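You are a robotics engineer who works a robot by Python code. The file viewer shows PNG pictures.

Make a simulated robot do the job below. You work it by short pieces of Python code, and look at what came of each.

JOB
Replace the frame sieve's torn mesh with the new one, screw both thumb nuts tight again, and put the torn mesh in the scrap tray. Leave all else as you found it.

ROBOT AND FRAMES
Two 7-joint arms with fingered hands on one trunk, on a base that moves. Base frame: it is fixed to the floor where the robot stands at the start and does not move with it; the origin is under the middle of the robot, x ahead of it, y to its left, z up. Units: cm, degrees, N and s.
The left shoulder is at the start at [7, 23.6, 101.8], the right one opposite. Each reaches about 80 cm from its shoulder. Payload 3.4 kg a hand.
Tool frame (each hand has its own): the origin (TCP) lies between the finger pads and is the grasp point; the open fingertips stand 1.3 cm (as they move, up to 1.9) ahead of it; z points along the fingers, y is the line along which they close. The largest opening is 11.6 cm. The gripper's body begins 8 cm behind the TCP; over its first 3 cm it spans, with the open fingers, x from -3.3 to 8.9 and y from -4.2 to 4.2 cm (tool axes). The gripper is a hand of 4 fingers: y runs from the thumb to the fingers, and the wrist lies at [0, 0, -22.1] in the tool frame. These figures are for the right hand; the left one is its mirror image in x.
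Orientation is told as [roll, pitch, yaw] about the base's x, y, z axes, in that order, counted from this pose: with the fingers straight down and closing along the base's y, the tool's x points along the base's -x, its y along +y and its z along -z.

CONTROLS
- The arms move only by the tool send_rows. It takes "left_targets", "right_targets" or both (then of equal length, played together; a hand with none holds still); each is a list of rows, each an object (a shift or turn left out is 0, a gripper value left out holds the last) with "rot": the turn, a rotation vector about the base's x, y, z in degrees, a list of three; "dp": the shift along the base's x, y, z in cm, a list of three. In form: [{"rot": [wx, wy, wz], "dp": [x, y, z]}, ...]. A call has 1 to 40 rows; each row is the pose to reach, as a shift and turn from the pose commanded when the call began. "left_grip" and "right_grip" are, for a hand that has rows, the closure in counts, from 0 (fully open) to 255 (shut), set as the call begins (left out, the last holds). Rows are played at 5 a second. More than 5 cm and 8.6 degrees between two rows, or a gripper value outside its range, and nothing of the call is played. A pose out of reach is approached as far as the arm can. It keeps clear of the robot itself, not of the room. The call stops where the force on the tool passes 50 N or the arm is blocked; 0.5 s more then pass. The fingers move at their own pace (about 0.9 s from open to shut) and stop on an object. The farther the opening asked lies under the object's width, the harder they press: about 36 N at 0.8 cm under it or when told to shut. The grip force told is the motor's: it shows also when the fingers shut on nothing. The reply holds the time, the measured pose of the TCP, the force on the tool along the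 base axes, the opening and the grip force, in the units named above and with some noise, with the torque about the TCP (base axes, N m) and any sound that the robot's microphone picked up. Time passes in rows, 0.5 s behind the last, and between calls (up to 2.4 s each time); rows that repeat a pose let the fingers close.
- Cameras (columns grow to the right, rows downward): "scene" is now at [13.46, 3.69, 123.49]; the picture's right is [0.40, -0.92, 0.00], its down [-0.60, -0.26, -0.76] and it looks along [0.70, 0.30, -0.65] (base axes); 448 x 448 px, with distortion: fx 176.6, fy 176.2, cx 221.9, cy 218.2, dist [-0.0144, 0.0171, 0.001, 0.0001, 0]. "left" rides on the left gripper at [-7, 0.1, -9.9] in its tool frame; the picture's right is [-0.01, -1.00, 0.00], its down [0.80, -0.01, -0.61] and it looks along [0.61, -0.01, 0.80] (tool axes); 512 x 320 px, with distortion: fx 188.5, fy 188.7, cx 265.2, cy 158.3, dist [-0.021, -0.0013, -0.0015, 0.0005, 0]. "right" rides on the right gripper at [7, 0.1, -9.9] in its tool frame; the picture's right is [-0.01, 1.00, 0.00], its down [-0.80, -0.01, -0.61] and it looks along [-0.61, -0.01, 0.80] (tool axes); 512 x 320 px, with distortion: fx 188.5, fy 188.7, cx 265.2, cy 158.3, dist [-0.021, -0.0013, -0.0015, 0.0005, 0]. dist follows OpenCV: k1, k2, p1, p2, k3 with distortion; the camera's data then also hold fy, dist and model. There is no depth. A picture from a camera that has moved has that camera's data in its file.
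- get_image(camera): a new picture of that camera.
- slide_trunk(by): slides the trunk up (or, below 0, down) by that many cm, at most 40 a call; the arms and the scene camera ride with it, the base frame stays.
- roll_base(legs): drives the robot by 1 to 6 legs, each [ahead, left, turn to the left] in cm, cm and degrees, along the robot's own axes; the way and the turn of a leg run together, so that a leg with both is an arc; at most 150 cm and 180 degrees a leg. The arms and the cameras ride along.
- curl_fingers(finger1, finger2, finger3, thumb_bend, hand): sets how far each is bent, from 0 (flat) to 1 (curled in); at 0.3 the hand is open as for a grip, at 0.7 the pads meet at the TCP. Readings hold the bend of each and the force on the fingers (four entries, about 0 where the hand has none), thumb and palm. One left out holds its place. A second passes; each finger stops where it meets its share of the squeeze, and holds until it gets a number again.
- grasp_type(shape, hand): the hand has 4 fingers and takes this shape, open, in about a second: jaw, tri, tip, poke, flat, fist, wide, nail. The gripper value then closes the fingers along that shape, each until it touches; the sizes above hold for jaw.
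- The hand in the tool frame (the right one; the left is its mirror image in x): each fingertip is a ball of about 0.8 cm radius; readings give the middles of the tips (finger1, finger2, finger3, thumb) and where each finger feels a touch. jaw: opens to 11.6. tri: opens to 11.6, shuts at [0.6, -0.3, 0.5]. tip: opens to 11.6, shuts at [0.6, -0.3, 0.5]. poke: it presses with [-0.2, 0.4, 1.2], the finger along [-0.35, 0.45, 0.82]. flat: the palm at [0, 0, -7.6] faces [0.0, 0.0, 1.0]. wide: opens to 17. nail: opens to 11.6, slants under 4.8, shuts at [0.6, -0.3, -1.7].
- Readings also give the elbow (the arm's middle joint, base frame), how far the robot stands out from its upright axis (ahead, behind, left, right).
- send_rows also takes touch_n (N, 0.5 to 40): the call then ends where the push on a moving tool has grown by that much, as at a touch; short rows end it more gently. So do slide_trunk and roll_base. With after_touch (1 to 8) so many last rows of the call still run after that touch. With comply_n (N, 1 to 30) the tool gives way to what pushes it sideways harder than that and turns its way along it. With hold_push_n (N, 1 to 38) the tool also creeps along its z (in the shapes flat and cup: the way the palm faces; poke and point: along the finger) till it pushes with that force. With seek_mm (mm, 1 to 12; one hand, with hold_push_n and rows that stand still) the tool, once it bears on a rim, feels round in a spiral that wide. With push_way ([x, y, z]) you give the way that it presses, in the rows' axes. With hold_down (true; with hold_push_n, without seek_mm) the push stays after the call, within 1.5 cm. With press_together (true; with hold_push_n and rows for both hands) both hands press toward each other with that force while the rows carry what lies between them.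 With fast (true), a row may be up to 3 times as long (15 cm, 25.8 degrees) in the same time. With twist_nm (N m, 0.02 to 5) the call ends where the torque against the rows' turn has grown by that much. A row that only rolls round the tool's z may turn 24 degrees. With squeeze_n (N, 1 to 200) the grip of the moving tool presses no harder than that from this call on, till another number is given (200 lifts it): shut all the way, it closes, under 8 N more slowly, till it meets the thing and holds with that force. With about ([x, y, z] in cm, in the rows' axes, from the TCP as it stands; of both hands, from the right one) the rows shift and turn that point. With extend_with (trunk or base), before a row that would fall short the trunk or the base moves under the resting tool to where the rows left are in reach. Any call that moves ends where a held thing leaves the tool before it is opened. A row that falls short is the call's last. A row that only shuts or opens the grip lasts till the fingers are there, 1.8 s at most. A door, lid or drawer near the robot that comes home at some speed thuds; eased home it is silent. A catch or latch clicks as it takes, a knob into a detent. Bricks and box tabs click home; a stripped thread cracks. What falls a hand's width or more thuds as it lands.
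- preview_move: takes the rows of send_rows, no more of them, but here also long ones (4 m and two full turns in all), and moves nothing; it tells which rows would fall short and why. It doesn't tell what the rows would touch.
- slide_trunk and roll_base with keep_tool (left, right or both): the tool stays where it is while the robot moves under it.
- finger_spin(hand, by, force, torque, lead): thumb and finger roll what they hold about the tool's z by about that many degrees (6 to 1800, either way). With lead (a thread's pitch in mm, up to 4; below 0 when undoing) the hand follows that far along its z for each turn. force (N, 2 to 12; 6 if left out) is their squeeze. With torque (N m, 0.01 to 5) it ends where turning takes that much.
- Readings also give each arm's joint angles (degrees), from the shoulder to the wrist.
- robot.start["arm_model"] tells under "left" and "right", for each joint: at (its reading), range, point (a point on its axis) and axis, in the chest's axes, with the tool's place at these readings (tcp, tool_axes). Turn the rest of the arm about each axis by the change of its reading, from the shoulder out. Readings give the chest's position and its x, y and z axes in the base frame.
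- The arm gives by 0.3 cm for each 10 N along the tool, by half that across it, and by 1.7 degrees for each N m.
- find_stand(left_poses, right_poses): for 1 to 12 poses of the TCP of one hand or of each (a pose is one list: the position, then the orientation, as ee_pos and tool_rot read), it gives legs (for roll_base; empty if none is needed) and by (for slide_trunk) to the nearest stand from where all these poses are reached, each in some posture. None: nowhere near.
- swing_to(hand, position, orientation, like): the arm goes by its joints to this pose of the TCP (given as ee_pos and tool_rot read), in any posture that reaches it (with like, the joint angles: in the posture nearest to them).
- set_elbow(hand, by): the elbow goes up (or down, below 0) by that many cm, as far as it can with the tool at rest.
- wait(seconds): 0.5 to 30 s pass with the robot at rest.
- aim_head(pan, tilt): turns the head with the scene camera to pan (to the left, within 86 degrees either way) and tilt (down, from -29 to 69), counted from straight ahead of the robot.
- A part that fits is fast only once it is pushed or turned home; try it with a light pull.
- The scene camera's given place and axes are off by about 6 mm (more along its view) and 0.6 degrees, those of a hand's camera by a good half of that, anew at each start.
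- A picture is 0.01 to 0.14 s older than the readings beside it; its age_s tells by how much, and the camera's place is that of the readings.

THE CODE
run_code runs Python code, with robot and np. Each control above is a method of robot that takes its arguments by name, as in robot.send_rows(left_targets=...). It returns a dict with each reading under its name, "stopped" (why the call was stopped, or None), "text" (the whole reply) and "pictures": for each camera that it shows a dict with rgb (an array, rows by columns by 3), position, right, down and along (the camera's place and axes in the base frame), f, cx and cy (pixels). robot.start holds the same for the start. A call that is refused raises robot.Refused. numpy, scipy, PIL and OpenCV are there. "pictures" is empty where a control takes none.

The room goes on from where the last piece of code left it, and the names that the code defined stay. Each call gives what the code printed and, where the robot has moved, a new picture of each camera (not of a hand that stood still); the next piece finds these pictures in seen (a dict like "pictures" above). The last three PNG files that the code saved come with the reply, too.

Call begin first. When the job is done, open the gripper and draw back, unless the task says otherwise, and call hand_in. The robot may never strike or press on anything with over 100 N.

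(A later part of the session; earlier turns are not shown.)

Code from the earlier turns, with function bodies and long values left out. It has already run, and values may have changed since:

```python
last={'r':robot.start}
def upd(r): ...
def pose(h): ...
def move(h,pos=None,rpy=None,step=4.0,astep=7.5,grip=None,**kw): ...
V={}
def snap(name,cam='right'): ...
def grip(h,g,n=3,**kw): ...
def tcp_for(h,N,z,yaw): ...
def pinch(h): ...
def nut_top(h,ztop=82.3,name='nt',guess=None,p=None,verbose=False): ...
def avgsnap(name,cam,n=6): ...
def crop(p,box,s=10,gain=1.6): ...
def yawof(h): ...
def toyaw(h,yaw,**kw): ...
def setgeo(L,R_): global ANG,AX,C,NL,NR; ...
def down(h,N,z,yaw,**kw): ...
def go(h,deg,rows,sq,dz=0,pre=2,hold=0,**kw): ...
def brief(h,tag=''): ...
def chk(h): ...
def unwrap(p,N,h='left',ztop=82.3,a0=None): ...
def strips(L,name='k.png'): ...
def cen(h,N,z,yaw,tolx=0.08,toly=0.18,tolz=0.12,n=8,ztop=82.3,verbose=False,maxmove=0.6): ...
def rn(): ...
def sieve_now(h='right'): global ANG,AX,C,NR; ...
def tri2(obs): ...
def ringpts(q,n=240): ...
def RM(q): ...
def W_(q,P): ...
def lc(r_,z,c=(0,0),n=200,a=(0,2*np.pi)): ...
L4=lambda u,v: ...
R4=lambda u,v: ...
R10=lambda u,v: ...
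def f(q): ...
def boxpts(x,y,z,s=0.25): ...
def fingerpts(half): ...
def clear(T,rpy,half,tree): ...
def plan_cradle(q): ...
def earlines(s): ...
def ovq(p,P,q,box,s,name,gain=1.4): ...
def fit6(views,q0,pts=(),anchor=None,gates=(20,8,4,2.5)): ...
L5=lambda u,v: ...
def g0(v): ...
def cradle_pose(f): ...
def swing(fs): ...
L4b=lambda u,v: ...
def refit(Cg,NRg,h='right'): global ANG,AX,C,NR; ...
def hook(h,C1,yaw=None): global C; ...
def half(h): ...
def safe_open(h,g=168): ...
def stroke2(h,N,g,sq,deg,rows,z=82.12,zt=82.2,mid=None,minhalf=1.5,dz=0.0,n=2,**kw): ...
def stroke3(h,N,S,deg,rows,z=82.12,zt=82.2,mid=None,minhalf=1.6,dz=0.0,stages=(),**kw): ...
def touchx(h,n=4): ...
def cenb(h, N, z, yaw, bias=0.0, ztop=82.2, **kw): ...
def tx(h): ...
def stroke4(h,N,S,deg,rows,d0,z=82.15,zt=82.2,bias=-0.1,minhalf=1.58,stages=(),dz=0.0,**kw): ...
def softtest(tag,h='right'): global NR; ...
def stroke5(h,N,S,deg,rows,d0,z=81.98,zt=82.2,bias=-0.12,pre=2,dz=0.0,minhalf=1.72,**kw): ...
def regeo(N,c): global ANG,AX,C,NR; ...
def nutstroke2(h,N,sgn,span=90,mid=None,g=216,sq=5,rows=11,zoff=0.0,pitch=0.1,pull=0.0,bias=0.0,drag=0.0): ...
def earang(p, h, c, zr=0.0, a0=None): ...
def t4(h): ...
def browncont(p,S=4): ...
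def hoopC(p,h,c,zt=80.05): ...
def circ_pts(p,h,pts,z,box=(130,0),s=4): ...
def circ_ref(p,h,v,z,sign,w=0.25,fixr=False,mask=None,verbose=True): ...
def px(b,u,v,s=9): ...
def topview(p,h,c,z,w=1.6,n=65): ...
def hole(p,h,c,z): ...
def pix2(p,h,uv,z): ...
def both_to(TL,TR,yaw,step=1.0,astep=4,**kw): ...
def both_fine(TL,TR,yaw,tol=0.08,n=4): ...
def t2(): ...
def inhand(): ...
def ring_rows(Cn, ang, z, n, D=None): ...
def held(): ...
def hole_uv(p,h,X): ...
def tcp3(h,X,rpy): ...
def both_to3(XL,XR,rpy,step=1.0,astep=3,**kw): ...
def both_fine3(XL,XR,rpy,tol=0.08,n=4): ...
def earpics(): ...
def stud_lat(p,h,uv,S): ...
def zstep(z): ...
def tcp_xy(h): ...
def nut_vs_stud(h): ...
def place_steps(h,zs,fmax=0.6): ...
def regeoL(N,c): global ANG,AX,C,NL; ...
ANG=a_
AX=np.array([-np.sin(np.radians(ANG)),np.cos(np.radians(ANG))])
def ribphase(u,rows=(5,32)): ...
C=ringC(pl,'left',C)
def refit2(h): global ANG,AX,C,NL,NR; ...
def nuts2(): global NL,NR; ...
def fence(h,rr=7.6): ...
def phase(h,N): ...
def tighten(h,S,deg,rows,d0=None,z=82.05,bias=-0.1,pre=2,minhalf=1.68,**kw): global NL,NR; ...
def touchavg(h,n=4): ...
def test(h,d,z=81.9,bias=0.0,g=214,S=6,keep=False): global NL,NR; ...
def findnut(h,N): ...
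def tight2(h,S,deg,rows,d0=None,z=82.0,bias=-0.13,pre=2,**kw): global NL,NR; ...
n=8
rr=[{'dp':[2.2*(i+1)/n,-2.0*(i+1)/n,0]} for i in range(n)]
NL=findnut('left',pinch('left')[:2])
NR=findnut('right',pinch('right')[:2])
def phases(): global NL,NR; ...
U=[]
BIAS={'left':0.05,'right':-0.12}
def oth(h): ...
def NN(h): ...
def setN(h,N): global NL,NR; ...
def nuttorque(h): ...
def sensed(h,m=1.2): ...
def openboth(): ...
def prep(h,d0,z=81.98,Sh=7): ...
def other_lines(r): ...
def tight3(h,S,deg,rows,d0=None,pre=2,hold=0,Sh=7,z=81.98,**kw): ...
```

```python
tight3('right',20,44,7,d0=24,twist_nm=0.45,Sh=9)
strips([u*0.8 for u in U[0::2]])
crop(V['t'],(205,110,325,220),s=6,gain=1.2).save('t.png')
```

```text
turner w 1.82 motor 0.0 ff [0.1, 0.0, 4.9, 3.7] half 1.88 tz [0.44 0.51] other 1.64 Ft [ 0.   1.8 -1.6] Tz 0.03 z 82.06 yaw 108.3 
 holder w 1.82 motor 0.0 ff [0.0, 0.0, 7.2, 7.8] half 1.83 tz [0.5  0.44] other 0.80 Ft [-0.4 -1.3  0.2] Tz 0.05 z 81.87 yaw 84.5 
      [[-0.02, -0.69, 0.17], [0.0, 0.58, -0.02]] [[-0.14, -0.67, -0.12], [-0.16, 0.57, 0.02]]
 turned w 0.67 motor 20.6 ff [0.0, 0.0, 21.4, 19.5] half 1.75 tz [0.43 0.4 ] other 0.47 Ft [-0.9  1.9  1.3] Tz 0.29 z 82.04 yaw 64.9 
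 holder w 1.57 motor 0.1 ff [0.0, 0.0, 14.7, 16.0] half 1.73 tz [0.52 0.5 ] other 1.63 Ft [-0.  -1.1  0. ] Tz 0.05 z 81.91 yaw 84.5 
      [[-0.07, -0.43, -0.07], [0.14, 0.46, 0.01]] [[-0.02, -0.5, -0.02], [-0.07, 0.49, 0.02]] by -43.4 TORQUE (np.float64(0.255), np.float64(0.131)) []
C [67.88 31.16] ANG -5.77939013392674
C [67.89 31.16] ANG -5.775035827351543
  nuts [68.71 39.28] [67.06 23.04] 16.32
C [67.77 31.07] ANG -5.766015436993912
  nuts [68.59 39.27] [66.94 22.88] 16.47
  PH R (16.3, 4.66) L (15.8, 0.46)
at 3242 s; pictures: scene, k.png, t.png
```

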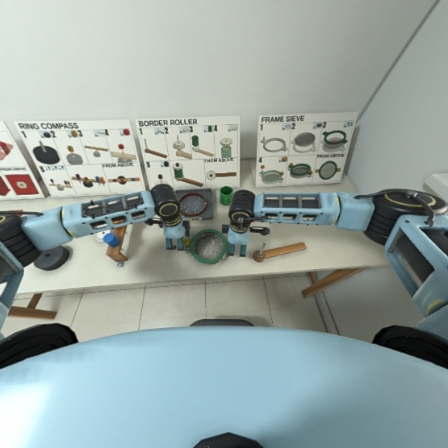

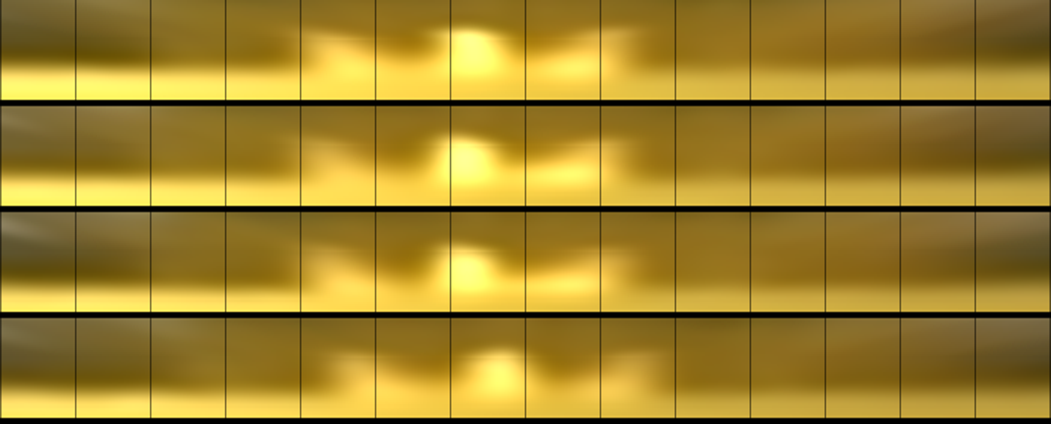

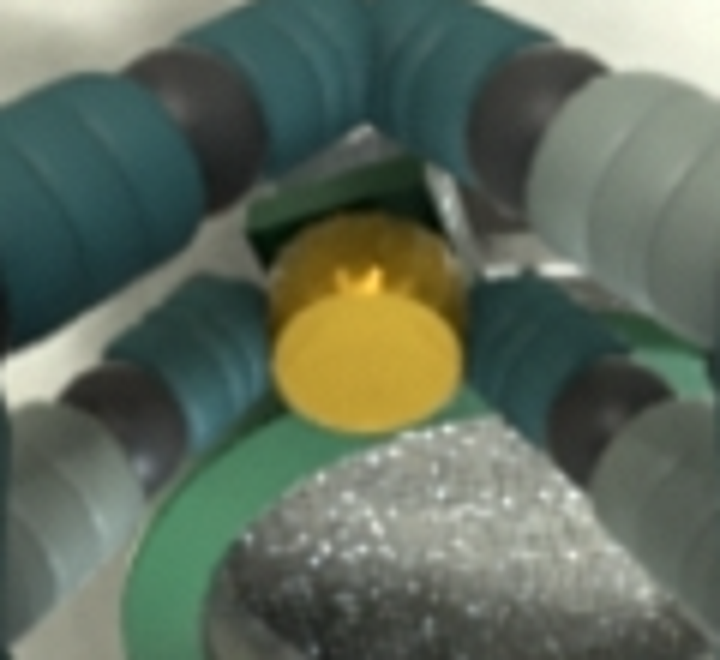

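```python
tight3('right',27,54,7,d0=30,twist_nm=0.5,Sh=9,z=82.02)
strips([u*0.8 for u in U[0::2]])
crop(V['t'],(205,110,325,220),s=6,gain=1.2).save('t.png')
```

```text
turner w 2.03 motor 6.0 ff [0.0, 0.1, 5.0, 5.0] half 1.90 tz [0.35 0.39] other 1.17 Ft [-0.5  1.6  1.3] Tz 0.01 z 82.14 yaw 114.4 
 holder w 1.77 motor 0.1 ff [0.0, 0.0, 2.3, 1.9] half 1.92 tz [0.44 0.55] other 1.65 Ft [-0.1  0.2 -1.4] Tz 0.01 z 82.17 yaw 84.0 
      [[0.24, -0.61, 0.06], [-0.05, 0.53, 0.03]] [[-0.13, -0.67, 0.11], [0.03, 0.64, -0.02]]
 turned w 1.17 motor 0.2 ff [0.1, 0.1, 0.0, 0.1] half 0.53 tz [0.11 0.04] other 0.47 Ft [ 0.3 -0.5  0.2] Tz 0.0 z 81.96 yaw 60.4 
 holder w 1.59 motor 0.1 ff [0.1, 0.0, 0.1, 0.0] half 0.80 tz [0.2  0.25] other 1.61 Ft [-0.5  0.3  0.1] Tz 0.05 z 82.17 yaw 84.1 
      None None by -54.0 TORQUE (np.float64(0.01), np.float64(-0.09)) []
Traceback (most recent call last):
  File "code318", line 1, in <module>
    tight3('right',27,54,7,d0=30,twist_nm=0.5,Sh=9,z=82.02)
    ~~~~~~^^^^^^^^^^^^^^^^^^^^^^^^^^^^^^^^^^^^^^^^^^^^^^^^^
  File "code315", line 31, in tight3
    openboth()
    ~~~~~~~~^^
  File "code315", line 15, in openboth
    if half(h)<1.15: raise RuntimeError('tips off the nut '+h)
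                     ^^^^^^^^^^^^^^^^^^^^^^^^^^^^^^^^^^^^^^^^^
RuntimeError: tips off the nut left
at 3261 s; pictures: scene, right, left
```

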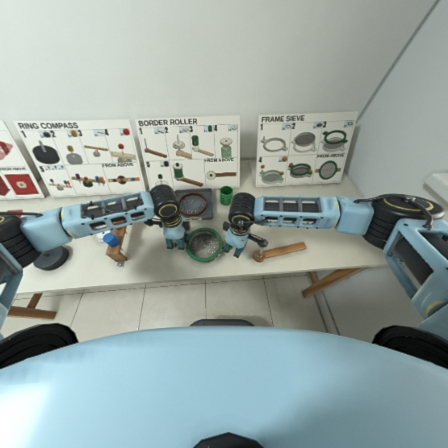

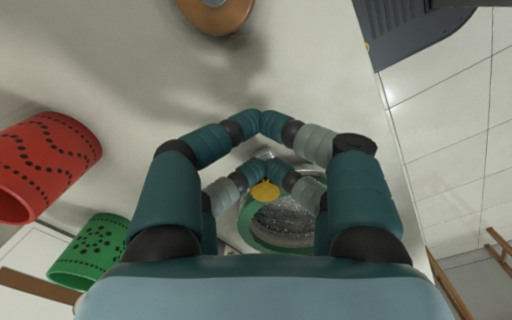

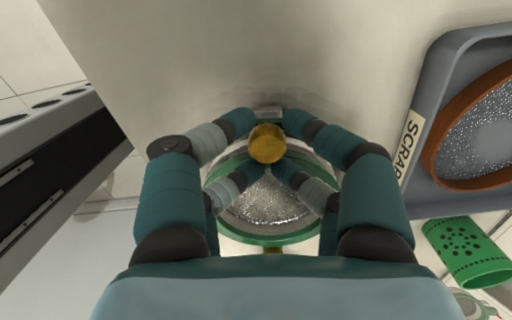

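```python
print(t4('left')); print(t4('right'))
crop(V['t'],(340,20,400,80),s=10,gain=1.2).save('y.png')
rr=[{'dp':[0,0,0.6*(i+1)]} for i in range(4)]
r=upd(robot.send_rows(left_targets=rr,right_targets=rr,touch_n=6)); print(r['stopped'])
upd(robot.send_rows(left_targets=[{'dp':[0,0,0]}],right_targets=[{'dp':[0,0,0]}],left_grip=168,right_grip=168,squeeze_n=6))
toyaw('right',90+ANG)
NL=findnut('left',NL+[0.2,2.2]); NR=findnut('right',NR+[0.2,2.2]); setgeo(NL,NR); nuts2(); y=90+ANG
move('right',tcp_for('right',NR,84,y),[0,0,y],step=1.5); move('left',tcp_for('left',NL,84,y),[0,0,y],step=1.5); nuts2(); y=90+ANG
for k in ('right','left'): down(k,NN(k),82.3,y)
phases(); strips([u*0.8 for u in U[0::2]])
```

```text
w 1.59 m 0.1 ff [0.1, 0.1, 0.0, 0.0] tips y [ 1.58  0.75 -0.85 -1.63] z [0.55 0.2  0.25 0.33] touch None F [-0.2, 0.5, -0.1] z 82.17
w 1.17 m 0.2 ff [0.1, 0.0, 0.1, 0.1] tips y [ 0.19  0.47 -0.59 -0.69] z [-0.16  0.11  0.04  0.13] touch None F [0.3, -0.5, -0.2] z 81.96
None
C [68.45 32.96] ANG -2.6250535002322035
C [68.45 32.96] ANG -2.6285233085256428
  nuts [68.82 41.12] [68.07 24.81] 16.33
C [68.38 32.86] ANG -1.9484141922189753
  nuts [68.66 41.04] [68.11 24.69] 16.36
C [68.48 32.87] ANG -2.002060490978652
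  nuts [68.76 41.04] [68.19 24.7 ] 16.35
  PH R (1.2, 4.53) L (15.6, 0.39)
at 3271 s; pictures: scene, right, left, y.png, k.png
```

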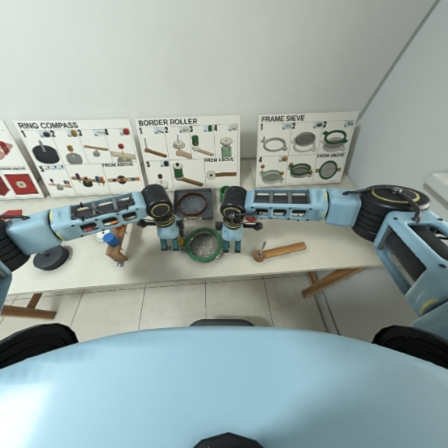

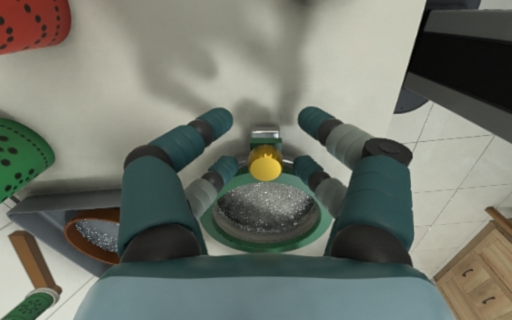

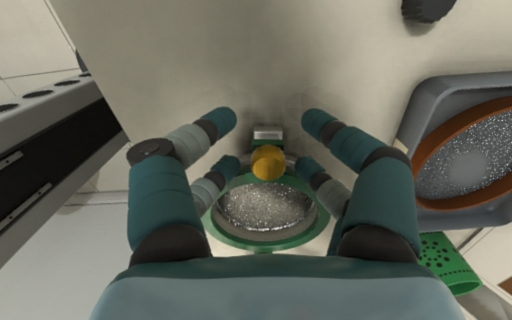

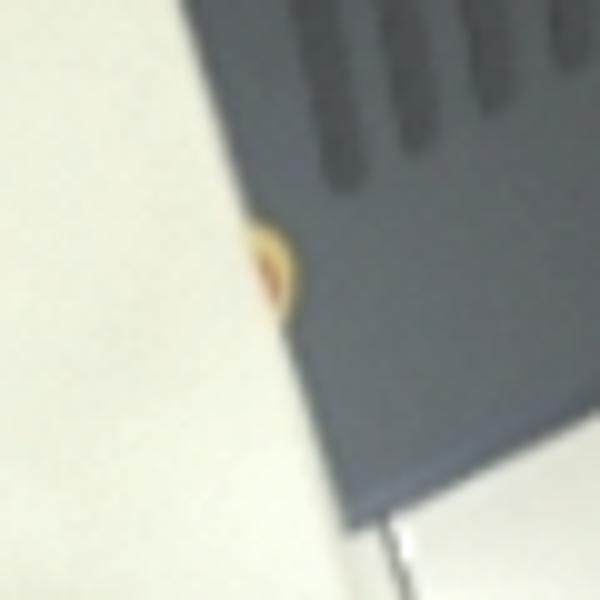

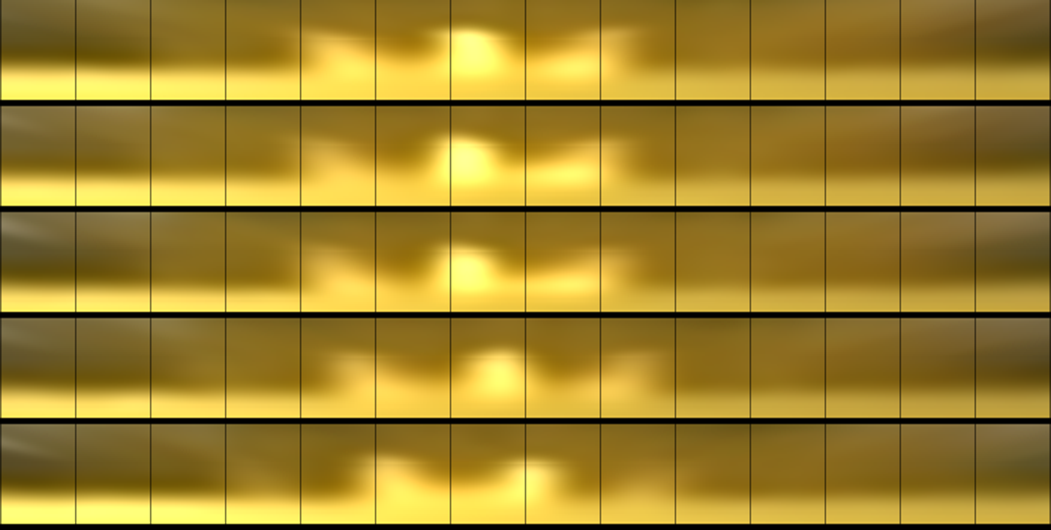

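```python
def phaseL(yaw=103):
    global NL
    toyaw('left',yaw); NL=cen('left',NL,82.2,yaw,ztop=82.15,maxmove=0.9)
    p=avgsnap('k','left',10); u=unwrap(p,NL,'left',82.15,a0=yaw)[20:70]; ph=ribphase(u); UL.append(u)
    return round((ph[0]+yaw-90-ANG)%20,1),ph[1]
UL=[]
for yw in (96,103,110): print(yw,phaseL(yw))
strips([u*1.0 for u in UL])
def txm(h):
    t=tx(h); return 9 if (not t or None in t) else (t[0][0]+t[1][0])/2
def prep(h,d0,z=81.95,Sh=7):
    o=oth(h); y=90+ANG; toyaw(o,y); toyaw(h,y+d0)
    for k in range(3):
        setN(o,cenb(o,NN(o),z-0.05,y,BIAS[o],82.15,tolx=0.07,n=6)); setN(h,cenb(h,NN(h),z,y+d0,BIAS[h],82.15,tolx=0.06,n=7))
        grip(h,217,n=1,squeeze_n=6); grip(o,219,n=2,squeeze_n=Sh)
        brief(h,' turner'); brief(o,' holder'); print('     ',tx(h),tx(o))
        if sensed(h,3) and sensed(o,3) and abs(txm(h))<0.11 and abs(txm(o))<0.16 and 81.8<pose(h)[0][2]<82.1 and 81.7<pose(o)[0][2]<82.1: return True
        openboth()
        for q in (h,o): setN(q,findnut(q,NN(q)))
    return False
```

```text
96 (np.float64(16.3), 0.41)
103 (np.float64(3.8), 0.4)
110 (np.float64(17.7), 0.14)
at 3278 s; pictures: scene, left, k.png
```

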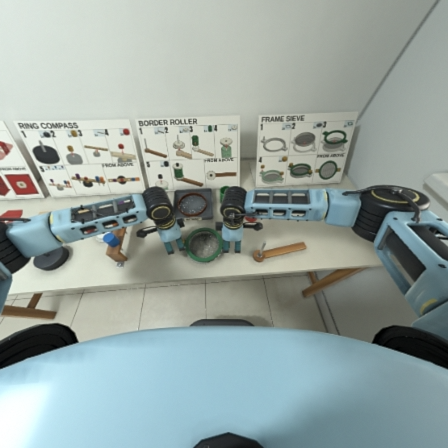

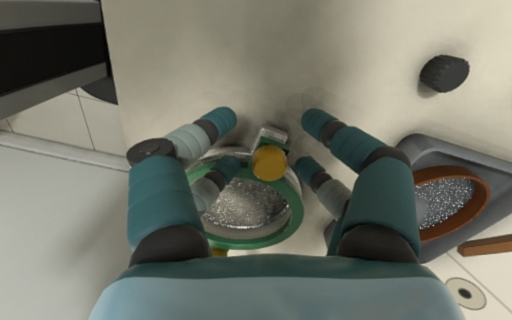

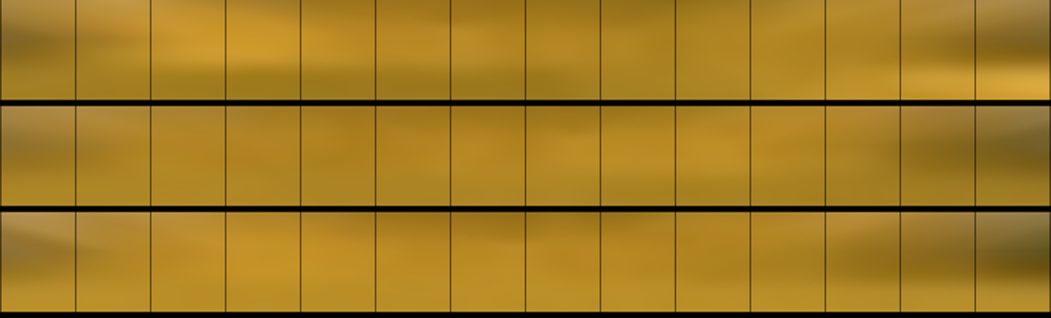

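```python
tight3('left',20,44,7,d0=23,twist_nm=0.45,Sh=9,z=81.95)
crop(V['t'],(205,110,325,220),s=6,gain=1.2).save('t.png')
```

```text
turner w 1.82 motor 0.0 ff [0.0, 0.0, 0.0, 0.0] half 1.77 tz [0.48 0.47] other 1.63 Ft [-11.5  -0.2  -1.2] Tz -0.48 z 81.99 yaw 110.5 
 holder w 1.65 motor 0.1 ff [0.0, 0.0, 0.0, 0.1] half 1.76 tz [0.33 0.49] other 1.56 Ft [12.  -2.9 -2.7] Tz -0.22 z 82.02 yaw 88.2 
      None None
 turner w 1.74 motor 0.1 ff [0.1, 0.0, 4.9, 3.8] half 1.94 tz [0.5  0.53] other 1.66 Ft [ 0.3  0.6 -0.4] Tz -0.05 z 82.05 yaw 111.1 
 holder w 1.54 motor 0.1 ff [0.0, 0.0, 0.0, 0.0] half 1.56 tz [0.54 0.52] other 1.63 Ft [-0.7  0.1  0.4] Tz -0.01 z 81.91 yaw 88.3 
      [[-0.04, -0.67, 0.0], [-0.05, 0.79, -0.05]] None
Traceback (most recent call last):
  File "code321", line 1, in <module>
    tight3('left',20,44,7,d0=23,twist_nm=0.45,Sh=9,z=81.95)
    ~~~~~~^^^^^^^^^^^^^^^^^^^^^^^^^^^^^^^^^^^^^^^^^^^^^^^^^
  File "code315", line 26, in tight3
    if prep(h,d0,z,Sh):
       ~~~~^^^^^^^^^^^
  File "code320", line 19, in prep
    for q in (h,o): setN(q,findnut(q,NN(q)))
                           ~~~~~~~^^^^^^^^^
  File "code309", line 24, in findnut
    raise RuntimeError('nut not found')
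RuntimeError: nut not found
at 3297 s; pictures: scene, right, left
```

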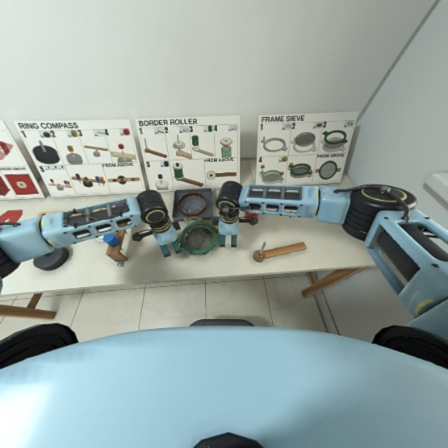

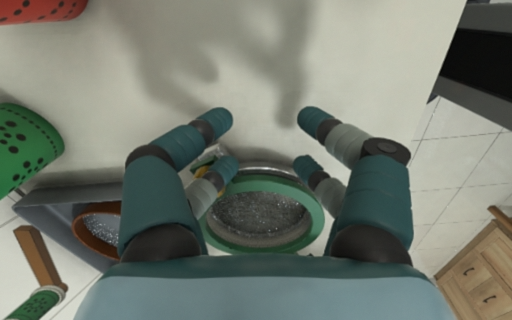

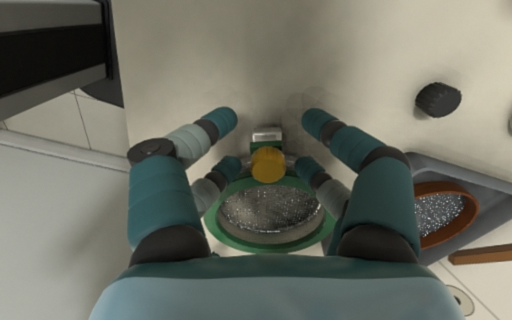

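```python
print(t4('left')); print(t4('right'))
rr=[{'dp':[0,0,0.8*(i+1)]} for i in range(4)]
r=upd(robot.send_rows(left_targets=rr,right_targets=rr,touch_n=6)); print(r['stopped'])
pl=avgsnap('L','left',4); pr=avgsnap('R','right',4); ps=avgsnap('S','scene',4)
crop(pl,(0,0,512,320),2,1.3).save('l.png'); crop(pr,(0,0,512,320),2,1.3).save('r.png'); crop(ps,(140,180,300,290),6,1.2).save('s.png')
print(pinch('left'),pinch('right'))
```

```text
w 3.9 m 0.1 ff [0.0, 0.1, 0.0, 0.1] tips y [ 2.68  2.72 -2.66 -2.84] z [0.54 0.32 0.46 0.48] touch None F [-0.14, -0.2, 0.39] z 82.01
w 3.9 m 0.0 ff [0.0, 0.0, 0.1, 0.1] tips y [ 2.83  2.78 -2.78 -2.71] z [0.51 0.58 0.53 0.48] touch None F [-0.03, -0.04, 0.24] z 81.91
None
[67.87 42.31 84.45] [70.31 25.81 84.57]
at 3299 s; pictures: scene, right, left, l.png, r.png, s.png
```

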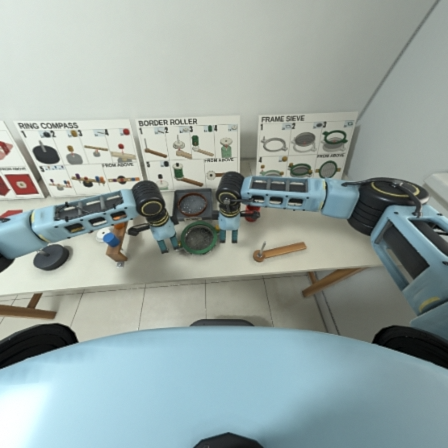

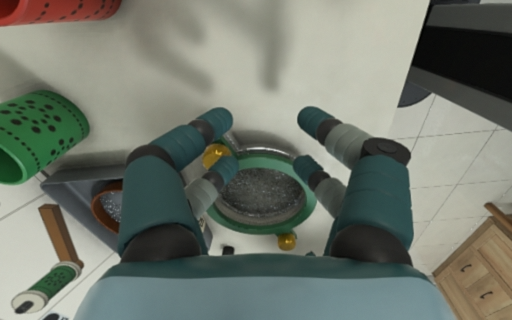

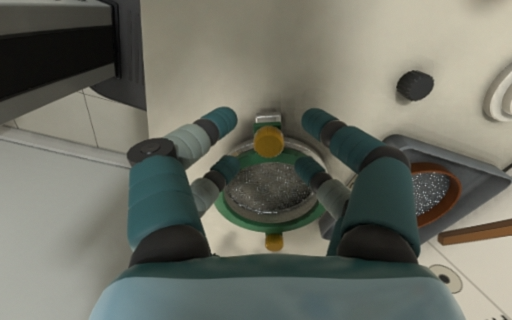

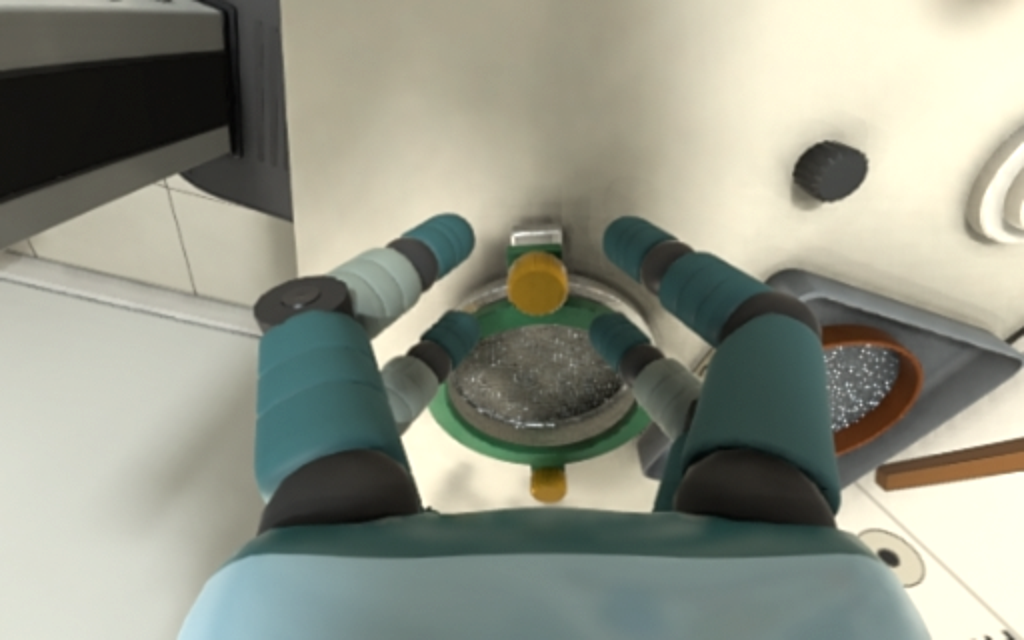

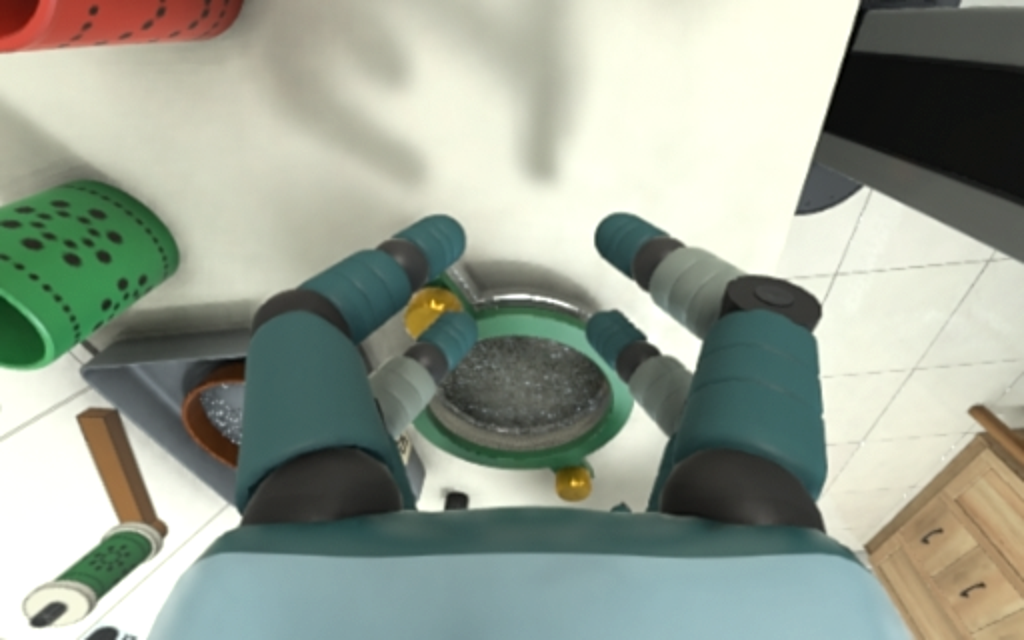

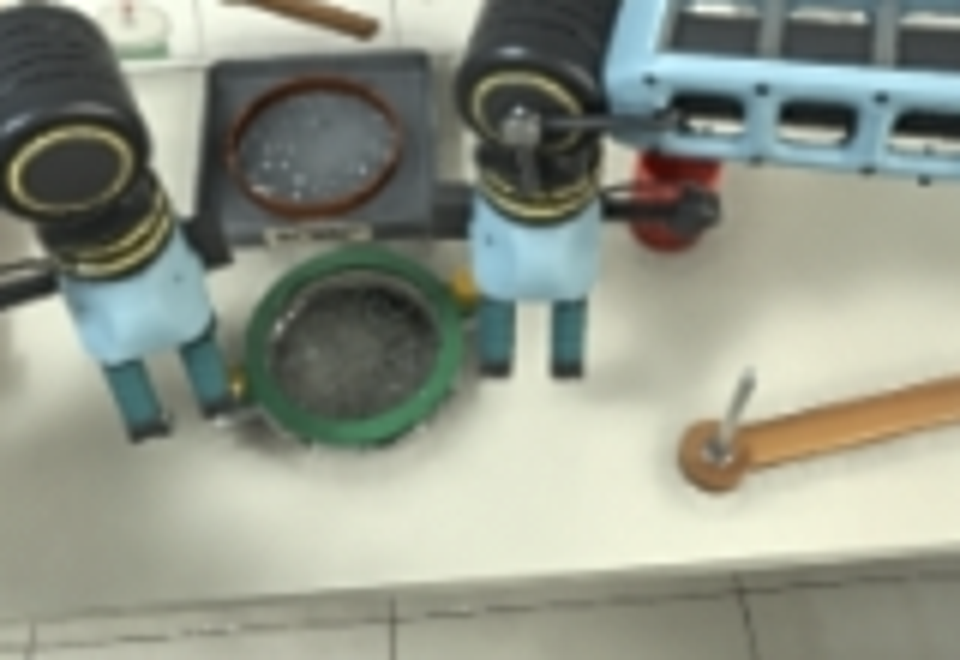

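```python
g=np.array(pix2(pl,'left',(269,142),82.15)).ravel()[:2]; NL=nut_top('left',82.15,guess=g,p=pl); print(g,NL)
g=np.array(pix2(pr,'right',(214,160),82.15)).ravel()[:2]; NR=g; print(g)
setgeo(NL,NR); y=90+ANG
move('right',tcp_for('right',NR,84.5,y),[0,0,y],step=1.5); move('left',tcp_for('left',NL,84.5,y),[0,0,y],step=1.5)
NR=findnut('right',NR); nuts2(); y=90+ANG
for k in ('right','left'): down(k,NN(k),82.3,y)
U=[]; phases(); strips(U)
```

```text
[67.82 43.06] [67.92 42.64]
[74.81 27.31]
C [71.37 34.97] ANG 24.2103793584027
C [71.26 34.96] ANG 24.27375370421903
  nuts [67.89 42.43] [74.63 27.5 ] 16.39
C [71.32 35.02] ANG 24.14754773280704
  nuts [67.98 42.48] [74.66 27.56] 16.35
  PH R (0.5, 3.08) L (9.3, 0.31)
at 3304 s; pictures: scene, right, left, k.png
```

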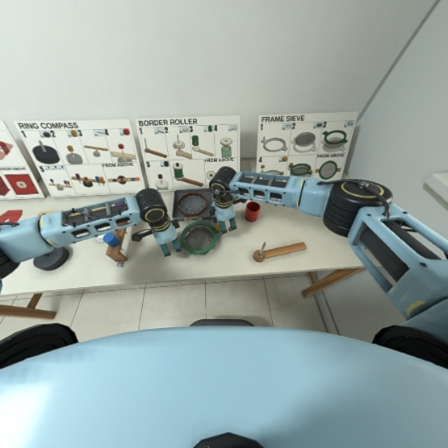

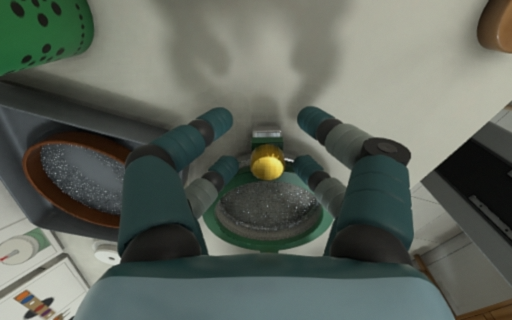

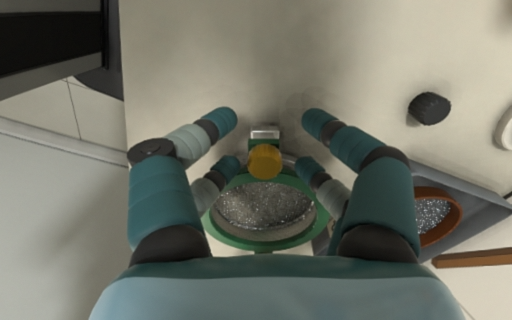

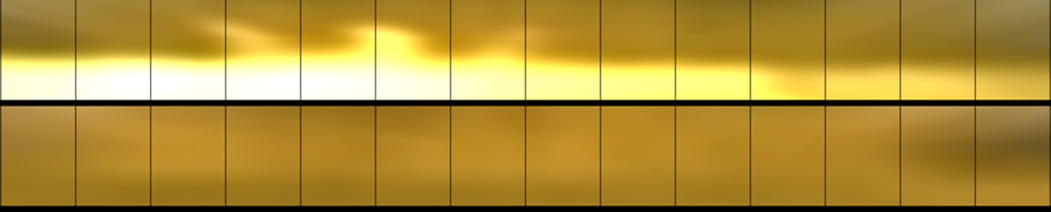

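```python
def prep(h,d0,z=82.0,Sh=7,tries=3):
    o=oth(h)
    for k in range(tries):
        y=90+ANG; toyaw(o,y); toyaw(h,y+d0)
        setN(o,cenb(o,NN(o),z-0.02,y,BIAS[o],82.15,tolx=0.07,n=6)); setN(h,cenb(h,NN(h),z,y+d0,BIAS[h],82.15,tolx=0.06,n=7))
        grip(h,215,n=1,squeeze_n=6); brief(h,' turner')
        if sensed(h,0.8):
            grip(o,216,n=1,squeeze_n=Sh); brief(o,' holder')
            if sensed(o,0.8) and sensed(h,0.8):
                if not sensed(o,3.5) or not sensed(h,3.5): upd(robot.wait(seconds=0.5)); brief(h,' turner'); brief(o,' holder')
                print('     ',tx(h),tx(o))
                if sensed(h,2) and sensed(o,2) and abs(txm(h))<0.12 and abs(txm(o))<0.18 and 81.8<pose(h)[0][2]<82.13 and 81.7<pose(o)[0][2]<82.15: return True
        openboth()
        for q in (h,o): setN(q,findnut(q,NN(q)))
        setgeo(NL,NR); nuts2()
    return False
def carry(C1,A1,step=0.45):
    c0=(tcp_xy('left')+tcp_xy('right'))/2; dA=A1-ANG; d=np.array(C1)-C; n=int(max(np.linalg.norm(d)+abs(np.radians(dA))*8.3,0.5)/step)+1; rows={}
    for h in ('left','right'):
        p=pose(h)[0][:2]; rr=[]
        for i in range(n):
            t=(i+1)/n; a=np.radians(dA*t); Rz=np.array([[np.cos(a),-np.sin(a)],[np.sin(a),np.cos(a)]]); q=c0+d*t+Rz@(p-c0)
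            rr.append({'dp':[*(q-p).tolist(),0],'rot':[0,0,dA*t]})
        rows[h+'_targets']=rr
    r=upd(robot.send_rows(**rows)); brief('left','L'); brief('right','R'); print(tx('left'),tx('right'))
    openboth()
    for q in ('left','right'): setN(q,findnut(q,tcp_xy(q)))
    setgeo(NL,NR); nuts2()
if prep('left',0): carry((66.8,31.3),10)
U=[]; phases(); strips(U)
```

```text
turner w 1.89 motor 0.0 ff [0.1, 0.1, 1.4, 1.3] half 1.98 tz [0.52 0.5 ] other 1.54 Ft [ 0.2 -0.2 -0.2] Tz 0.0 z 82.03 yaw 114.1 
 holder w 1.73 motor 0.0 ff [0.0, 0.0, 1.6, 2.4] half 1.96 tz [0.51 0.63] other 1.63 Ft [-0.8 -0.4 -2.9] Tz -0.03 z 81.99 yaw 114.2 
 turner w 1.87 motor 0.0 ff [0.1, 0.1, 5.4, 4.9] half 1.92 tz [0.49 0.5 ] other 1.70 Ft [-0.8 -0.1 -0.2] Tz -0.06 z 82.00 yaw 114.1 
 holder w 1.72 motor 0.1 ff [0.0, 0.0, 2.6, 3.8] half 1.93 tz [0.51 0.62] other 1.65 Ft [-0.6 -1.1 -1.2] Tz -0.03 z 81.99 yaw 114.0 
      [[-0.1, -0.59, -0.1], [-0.11, 0.65, -0.04]] [[-0.04, -0.75, -0.03], [0.16, 0.63, -0.02]]
L w 1.88 motor 0.0 ff [0.1, 0.1, 10.1, 10.2] half 1.81 tz [0.44 0.51] other 1.70 Ft [ 1.2 -0.2  1. ] Tz 0.0 z 81.98 yaw 99.8 
R w 1.76 motor 0.0 ff [0.0, 0.0, 8.5, 9.4] half 1.83 tz [0.55 0.51] other 1.65 Ft [-0.2 -1.4 -0.7] Tz 0.0 z 81.96 yaw 99.6 
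[[0.01, -0.59, 0.01], [0.02, 0.49, -0.08]] [[0.0, -0.57, -0.08], [0.15, 0.53, -0.03]]
C [66.74 31.29] ANG 9.13867730414446
C [66.74 31.29] ANG 9.162932880085043
  nuts [65.44 39.31] [68.03 23.27] 16.25
C [66.8  31.31] ANG 9.079537264892002
  nuts [65.5  39.43] [68.09 23.2 ] 16.44
  PH R (0.7, 3.79) L (6.8, 1.29)
at 3325 s; pictures: scene, right, left, k.png
```

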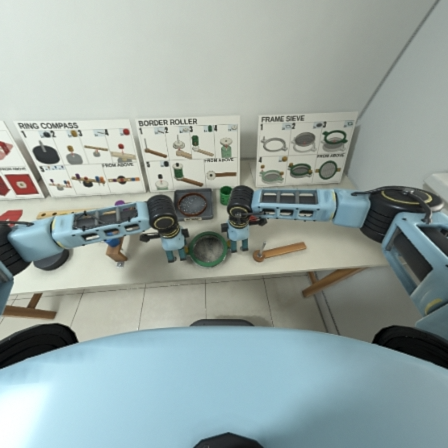

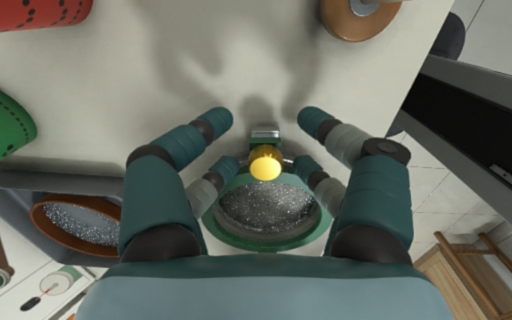

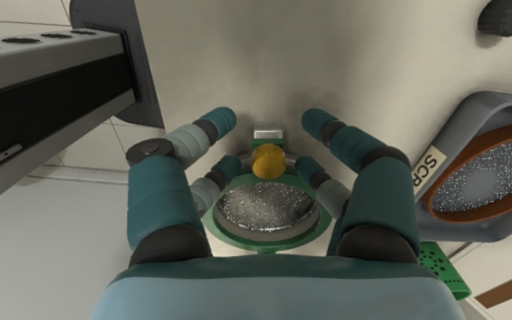

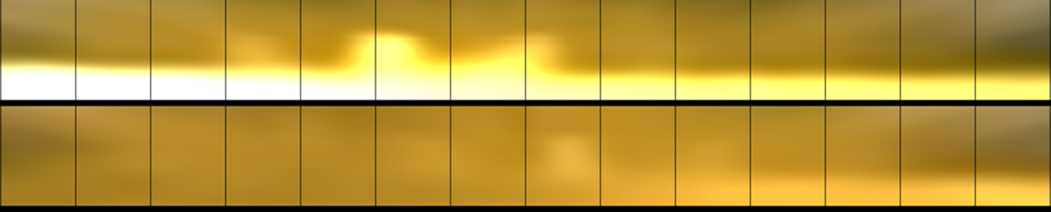

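```python
def tight3(h,S,deg,rows,d0=None,pre=2,hold=0,Sh=7,z=82.0,**kw):
    o=oth(h); d0=deg/2 if d0 is None else d0
    if prep(h,d0,z,Sh):
        y0=yawof(h); r=go(h,-deg,rows,S,pre=pre,hold=hold,**kw); V['t']=snap('t',h); V['to']=snap('to',o); brief(h,' turned'); brief(o,' holder')
        print('     ',tx(h),tx(o),'by',round(yawof(h)-y0,1),'TORQUE',nuttorque(h),other_lines(r))
        openboth()
        for k in (h,o): setN(k,findnut(k,NN(k)))
        setgeo(NL,NR); nuts2()
    else: print('NO STROKE')
    phases()
tight3('left',18,40,7,d0=16,twist_nm=0.45,Sh=8)
strips(U[1::2]); crop(V['t'],(205,110,325,220),s=6,gain=1.2).save('t.png')
```

```text
turner w 2.0 motor 6.1 ff [0.0, 0.0, 4.9, 5.0] half 1.87 tz [0.43 0.43] other 1.25 Ft [-0.  -0.   0.7] Tz 0.03 z 81.90 yaw 114.8 
 holder w 1.92 motor 0.0 ff [0.0, 0.0, 3.7, 3.8] half 1.90 tz [0.37 0.47] other 1.08 Ft [-0.4 -0.6 -0.1] Tz 0.02 z 81.98 yaw 99.3 
      [[-0.09, -0.54, -0.03], [-0.17, 0.57, 0.02]] [[-0.03, -0.65, 0.07], [0.13, 0.58, -0.02]]
C [66.69 31.12] ANG 8.87643237906868
C [66.69 31.13] ANG 8.874637752116914
  nuts [65.42 39.24] [67.96 23.01] 16.43
 turner w 2.08 motor 6.0 ff [0.0, 0.1, 5.1, 5.1] half 1.90 tz [0.39 0.4 ] other 1.16 Ft [-0.5  0.6  0.5] Tz -0.05 z 82.00 yaw 115.3 
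 holder w 1.67 motor 0.1 ff [0.0, 0.0, 2.6, 2.5] half 1.91 tz [0.64 0.6 ] other 1.71 Ft [-0.   0.2 -0.4] Tz 0.0 z 82.17 yaw 98.9 
 turner w 2.07 motor 6.0 ff [0.1, 0.0, 5.0, 5.3] half 1.85 tz [0.38 0.4 ] other 1.15 Ft [0.2 0.2 0. ] Tz 0.05 z 82.00 yaw 115.3 
 holder w 1.73 motor 0.2 ff [0.0, 0.0, 3.7, 3.2] half 1.94 tz [0.46 0.47] other 1.71 Ft [-0.1  1.1 -2.3] Tz 0.04 z 82.15 yaw 98.8 
      [[-0.08, -0.49, 0.05], [0.05, 0.61, 0.01]] [[-0.01, -0.68, 0.02], [0.14, 0.58, 0.01]]
C [66.72 31.29] ANG 8.955511862203958
C [66.73 31.3 ] ANG 9.008538951523835
  nuts [65.45 39.36] [68.01 23.23] 16.34
 turner w 1.95 motor 0.2 ff [0.0, 0.1, 4.4, 4.5] half 1.86 tz [0.45 0.39] other 1.13 Ft [ 0.5 -1.3  1.1] Tz 0.01 z 82.00 yaw 115.3 
 holder w 1.96 motor 0.1 ff [0.1, 0.0, 6.4, 6.0] half 1.75 tz [0.38 0.39] other 0.86 Ft [-0.1  0.2  0.5] Tz -0.01 z 81.96 yaw 99.2 
 turner w 1.86 motor 0.0 ff [0.1, 0.0, 4.3, 4.4] half 1.92 tz [0.43 0.49] other 1.70 Ft [-0.2  0.8 -0.7] Tz -0.05 z 82.05 yaw 115.3 
 holder w 1.79 motor 0.1 ff [0.1, 0.1, 1.9, 1.8] half 1.94 tz [0.62 0.49] other 1.61 Ft [ 0.3  0.2 -1.5] Tz 0.0 z 82.05 yaw 99.2 
      [[-0.14, -0.59, 0.11], [0.02, 0.56, 0.07]] [[0.04, -0.67, -0.04], [0.08, 0.63, 0.03]]
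C [66.69 31.29] ANG 8.875801172443717
C [66.69 31.3 ] ANG 8.881388863188544
  nuts [65.43 39.36] [67.95 23.24] 16.32
NO STROKE
C [66.67 31.22] ANG 9.483925625679818
  nuts [65.32 39.35] [68.03 23.09] 16.48
  PH R (19.7, 3.88) L (5.6, 1.34)
at 3353 s; pictures: scene, k.png, t.png
```

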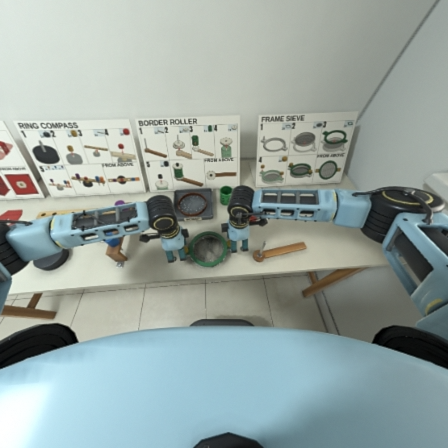

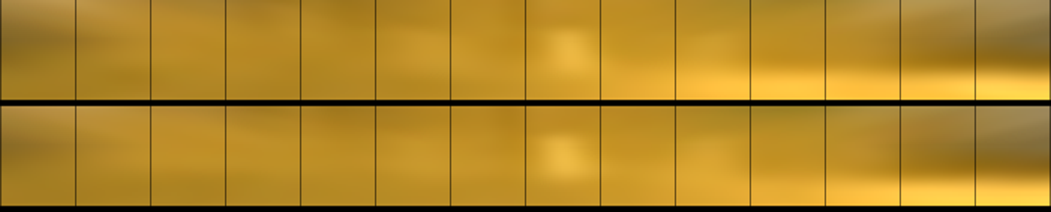

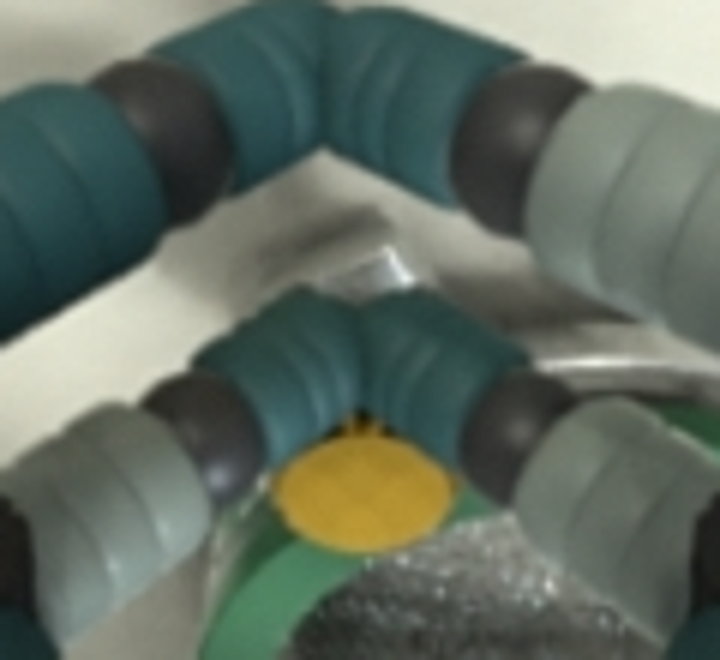

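```python
BIAS={'left':0.2,'right':-0.16}
def prep(h,d0,z=82.0,Sh=7,tries=3):
    o=oth(h)
    for k in range(tries):
        y=90+ANG; toyaw(o,y); toyaw(h,y+d0)
        setN(o,cenb(o,NN(o),z-0.05,y,BIAS[o],82.15,tolx=0.07,n=6)); setN(h,cenb(h,NN(h),z,y+d0,BIAS[h],82.15,tolx=0.06,n=7))
        grip(h,216,n=1,squeeze_n=6); brief(h,' turner')
        if sensed(h,0.8):
            grip(o,219,n=1,squeeze_n=Sh); brief(o,' holder')
            if sensed(o,0.8) and sensed(h,0.8):
                if not sensed(o,3) or not sensed(h,3): upd(robot.wait(seconds=0.5)); brief(h,' turner'); brief(o,' holder')
                print('     ',tx(h),tx(o))
                if sensed(h,1.5) and sensed(o,1.5) and abs(txm(h))<0.14 and abs(txm(o))<0.2 and 81.8<pose(h)[0][2]<82.13 and 81.7<pose(o)[0][2]<82.15: return True
        openboth()
        for q in (h,o): setN(q,findnut(q,NN(q)))
        setgeo(NL,NR); nuts2()
    return False
tight3('left',18,40,7,d0=16,twist_nm=0.45,Sh=8)
strips(U[1::2]); crop(V['t'],(205,110,325,220),s=6,gain=1.2).save('t.png')
```

```text
turner w 1.86 motor 0.1 ff [0.0, 0.1, 2.0, 1.4] half 1.89 tz [0.48 0.42] other 1.64 Ft [-0.3  0.4 -0.9] Tz 0.01 z 81.95 yaw 115.7 
 holder w 1.86 motor 8.2 ff [0.0, 0.1, 7.6, 7.2] half 1.81 tz [0.35 0.39] other 0.93 Ft [ 0.1 -0.1  0.6] Tz 0.01 z 81.99 yaw 99.7 
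      [[-0.08, -0.65, 0.02], [-0.05, 0.64, -0.01]] [[-0.05, -0.55, 0.07], [0.09, 0.6, 0.01]]
 turned w 0.0 motor 17.8 ff [0.0, 0.0, 0.0, 0.1] half 0.59 tz [0.38 0.44] other 0.52 Ft [-0.9  0.2 -0.7] Tz -0.01 z 82.03 yaw 75.6 
 holder w 1.64 motor 0.0 ff [0.0, 0.1, 0.1, 0.0] half 1.62 tz [0.42 0.54] other 1.63 Ft [ 1.7 -0.2 -6.5] Tz 0.0 z 82.21 yaw 99.6 
      None None by -40.1 TORQUE (np.float64(-0.006), np.float64(-0.042)) []
Traceback (most recent call last):
  File "code326", line 18, in <module>
    tight3('left',18,40,7,d0=16,twist_nm=0.45,Sh=8)
    ~~~~~~^^^^^^^^^^^^^^^^^^^^^^^^^^^^^^^^^^^^^^^^^
  File "code325", line 6, in tight3
    openboth()
    ~~~~~~~~^^
  File "code315", line 15, in openboth
    if half(h)<1.15: raise RuntimeError('tips off the nut '+h)
                     ^^^^^^^^^^^^^^^^^^^^^^^^^^^^^^^^^^^^^^^^^
RuntimeError: tips off the nut left
at 3363 s; pictures: scene, right, left
```

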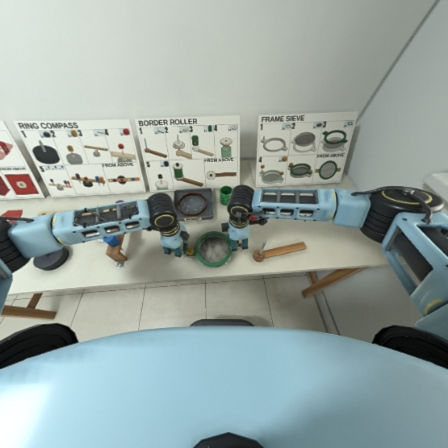

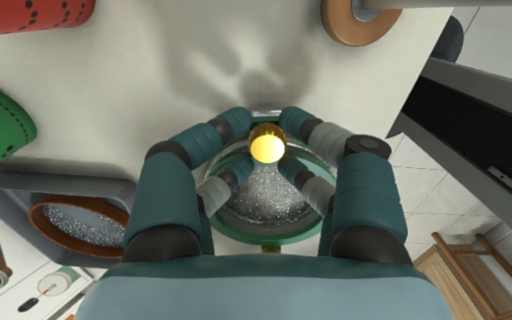

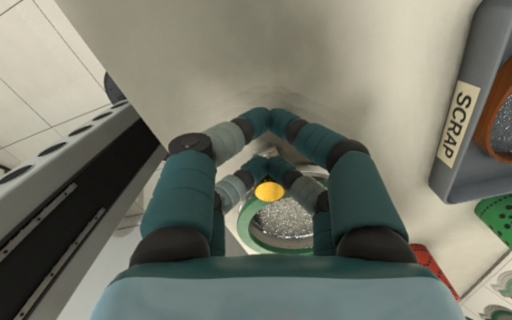

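```python
def recover(dy):
    global NL,NR
    rr=[{'dp':[0,0,0.6*(i+1)]} for i in range(4)]
    r=upd(robot.send_rows(left_targets=rr,right_targets=rr)); print(r['stopped'],r['left_ft_force'],r['right_ft_force'])
    upd(robot.send_rows(left_targets=[{'dp':[0,0,0]}],right_targets=[{'dp':[0,0,0]}],left_grip=168,right_grip=168,squeeze_n=6))
    toyaw('right',90+ANG); toyaw('left',90+ANG)
    NL=findnut('left',NL+dy*AX); NR=findnut('right',NR+dy*AX); setgeo(NL,NR); nuts2(); y=90+ANG
    move('right',tcp_for('right',NR,84,y),[0,0,y],step=1.5); move('left',tcp_for('left',NL,84,y),[0,0,y],step=1.5); nuts2(); y=90+ANG
    for k in ('right','left'): down(k,NN(k),82.35,y)
    phases()
crop(V['to'],(205,90,325,220),s=6,gain=1.2).save('t.png')
recover(-2.0); strips(U[1::2])
```

```text
None [-0.5, 0.0, 0.2] [0.0, -0.4, -0.7]
C [66.84 29.2 ] ANG 11.287438152655398
C [66.84 29.2 ] ANG 11.299395673301788
  nuts [65.23 37.28] [68.45 21.12] 16.48
C [66.72 29.29] ANG 11.108577104493145
  nuts [65.12 37.43] [68.32 21.15] 16.58
C [66.66 29.28] ANG 11.36013025208454
  nuts [65.04 37.34] [68.28 21.23] 16.43
  PH R (0.2, 3.57) L (9.9, 1.7)
at 3373 s; pictures: scene, right, left, t.png, k.png
```

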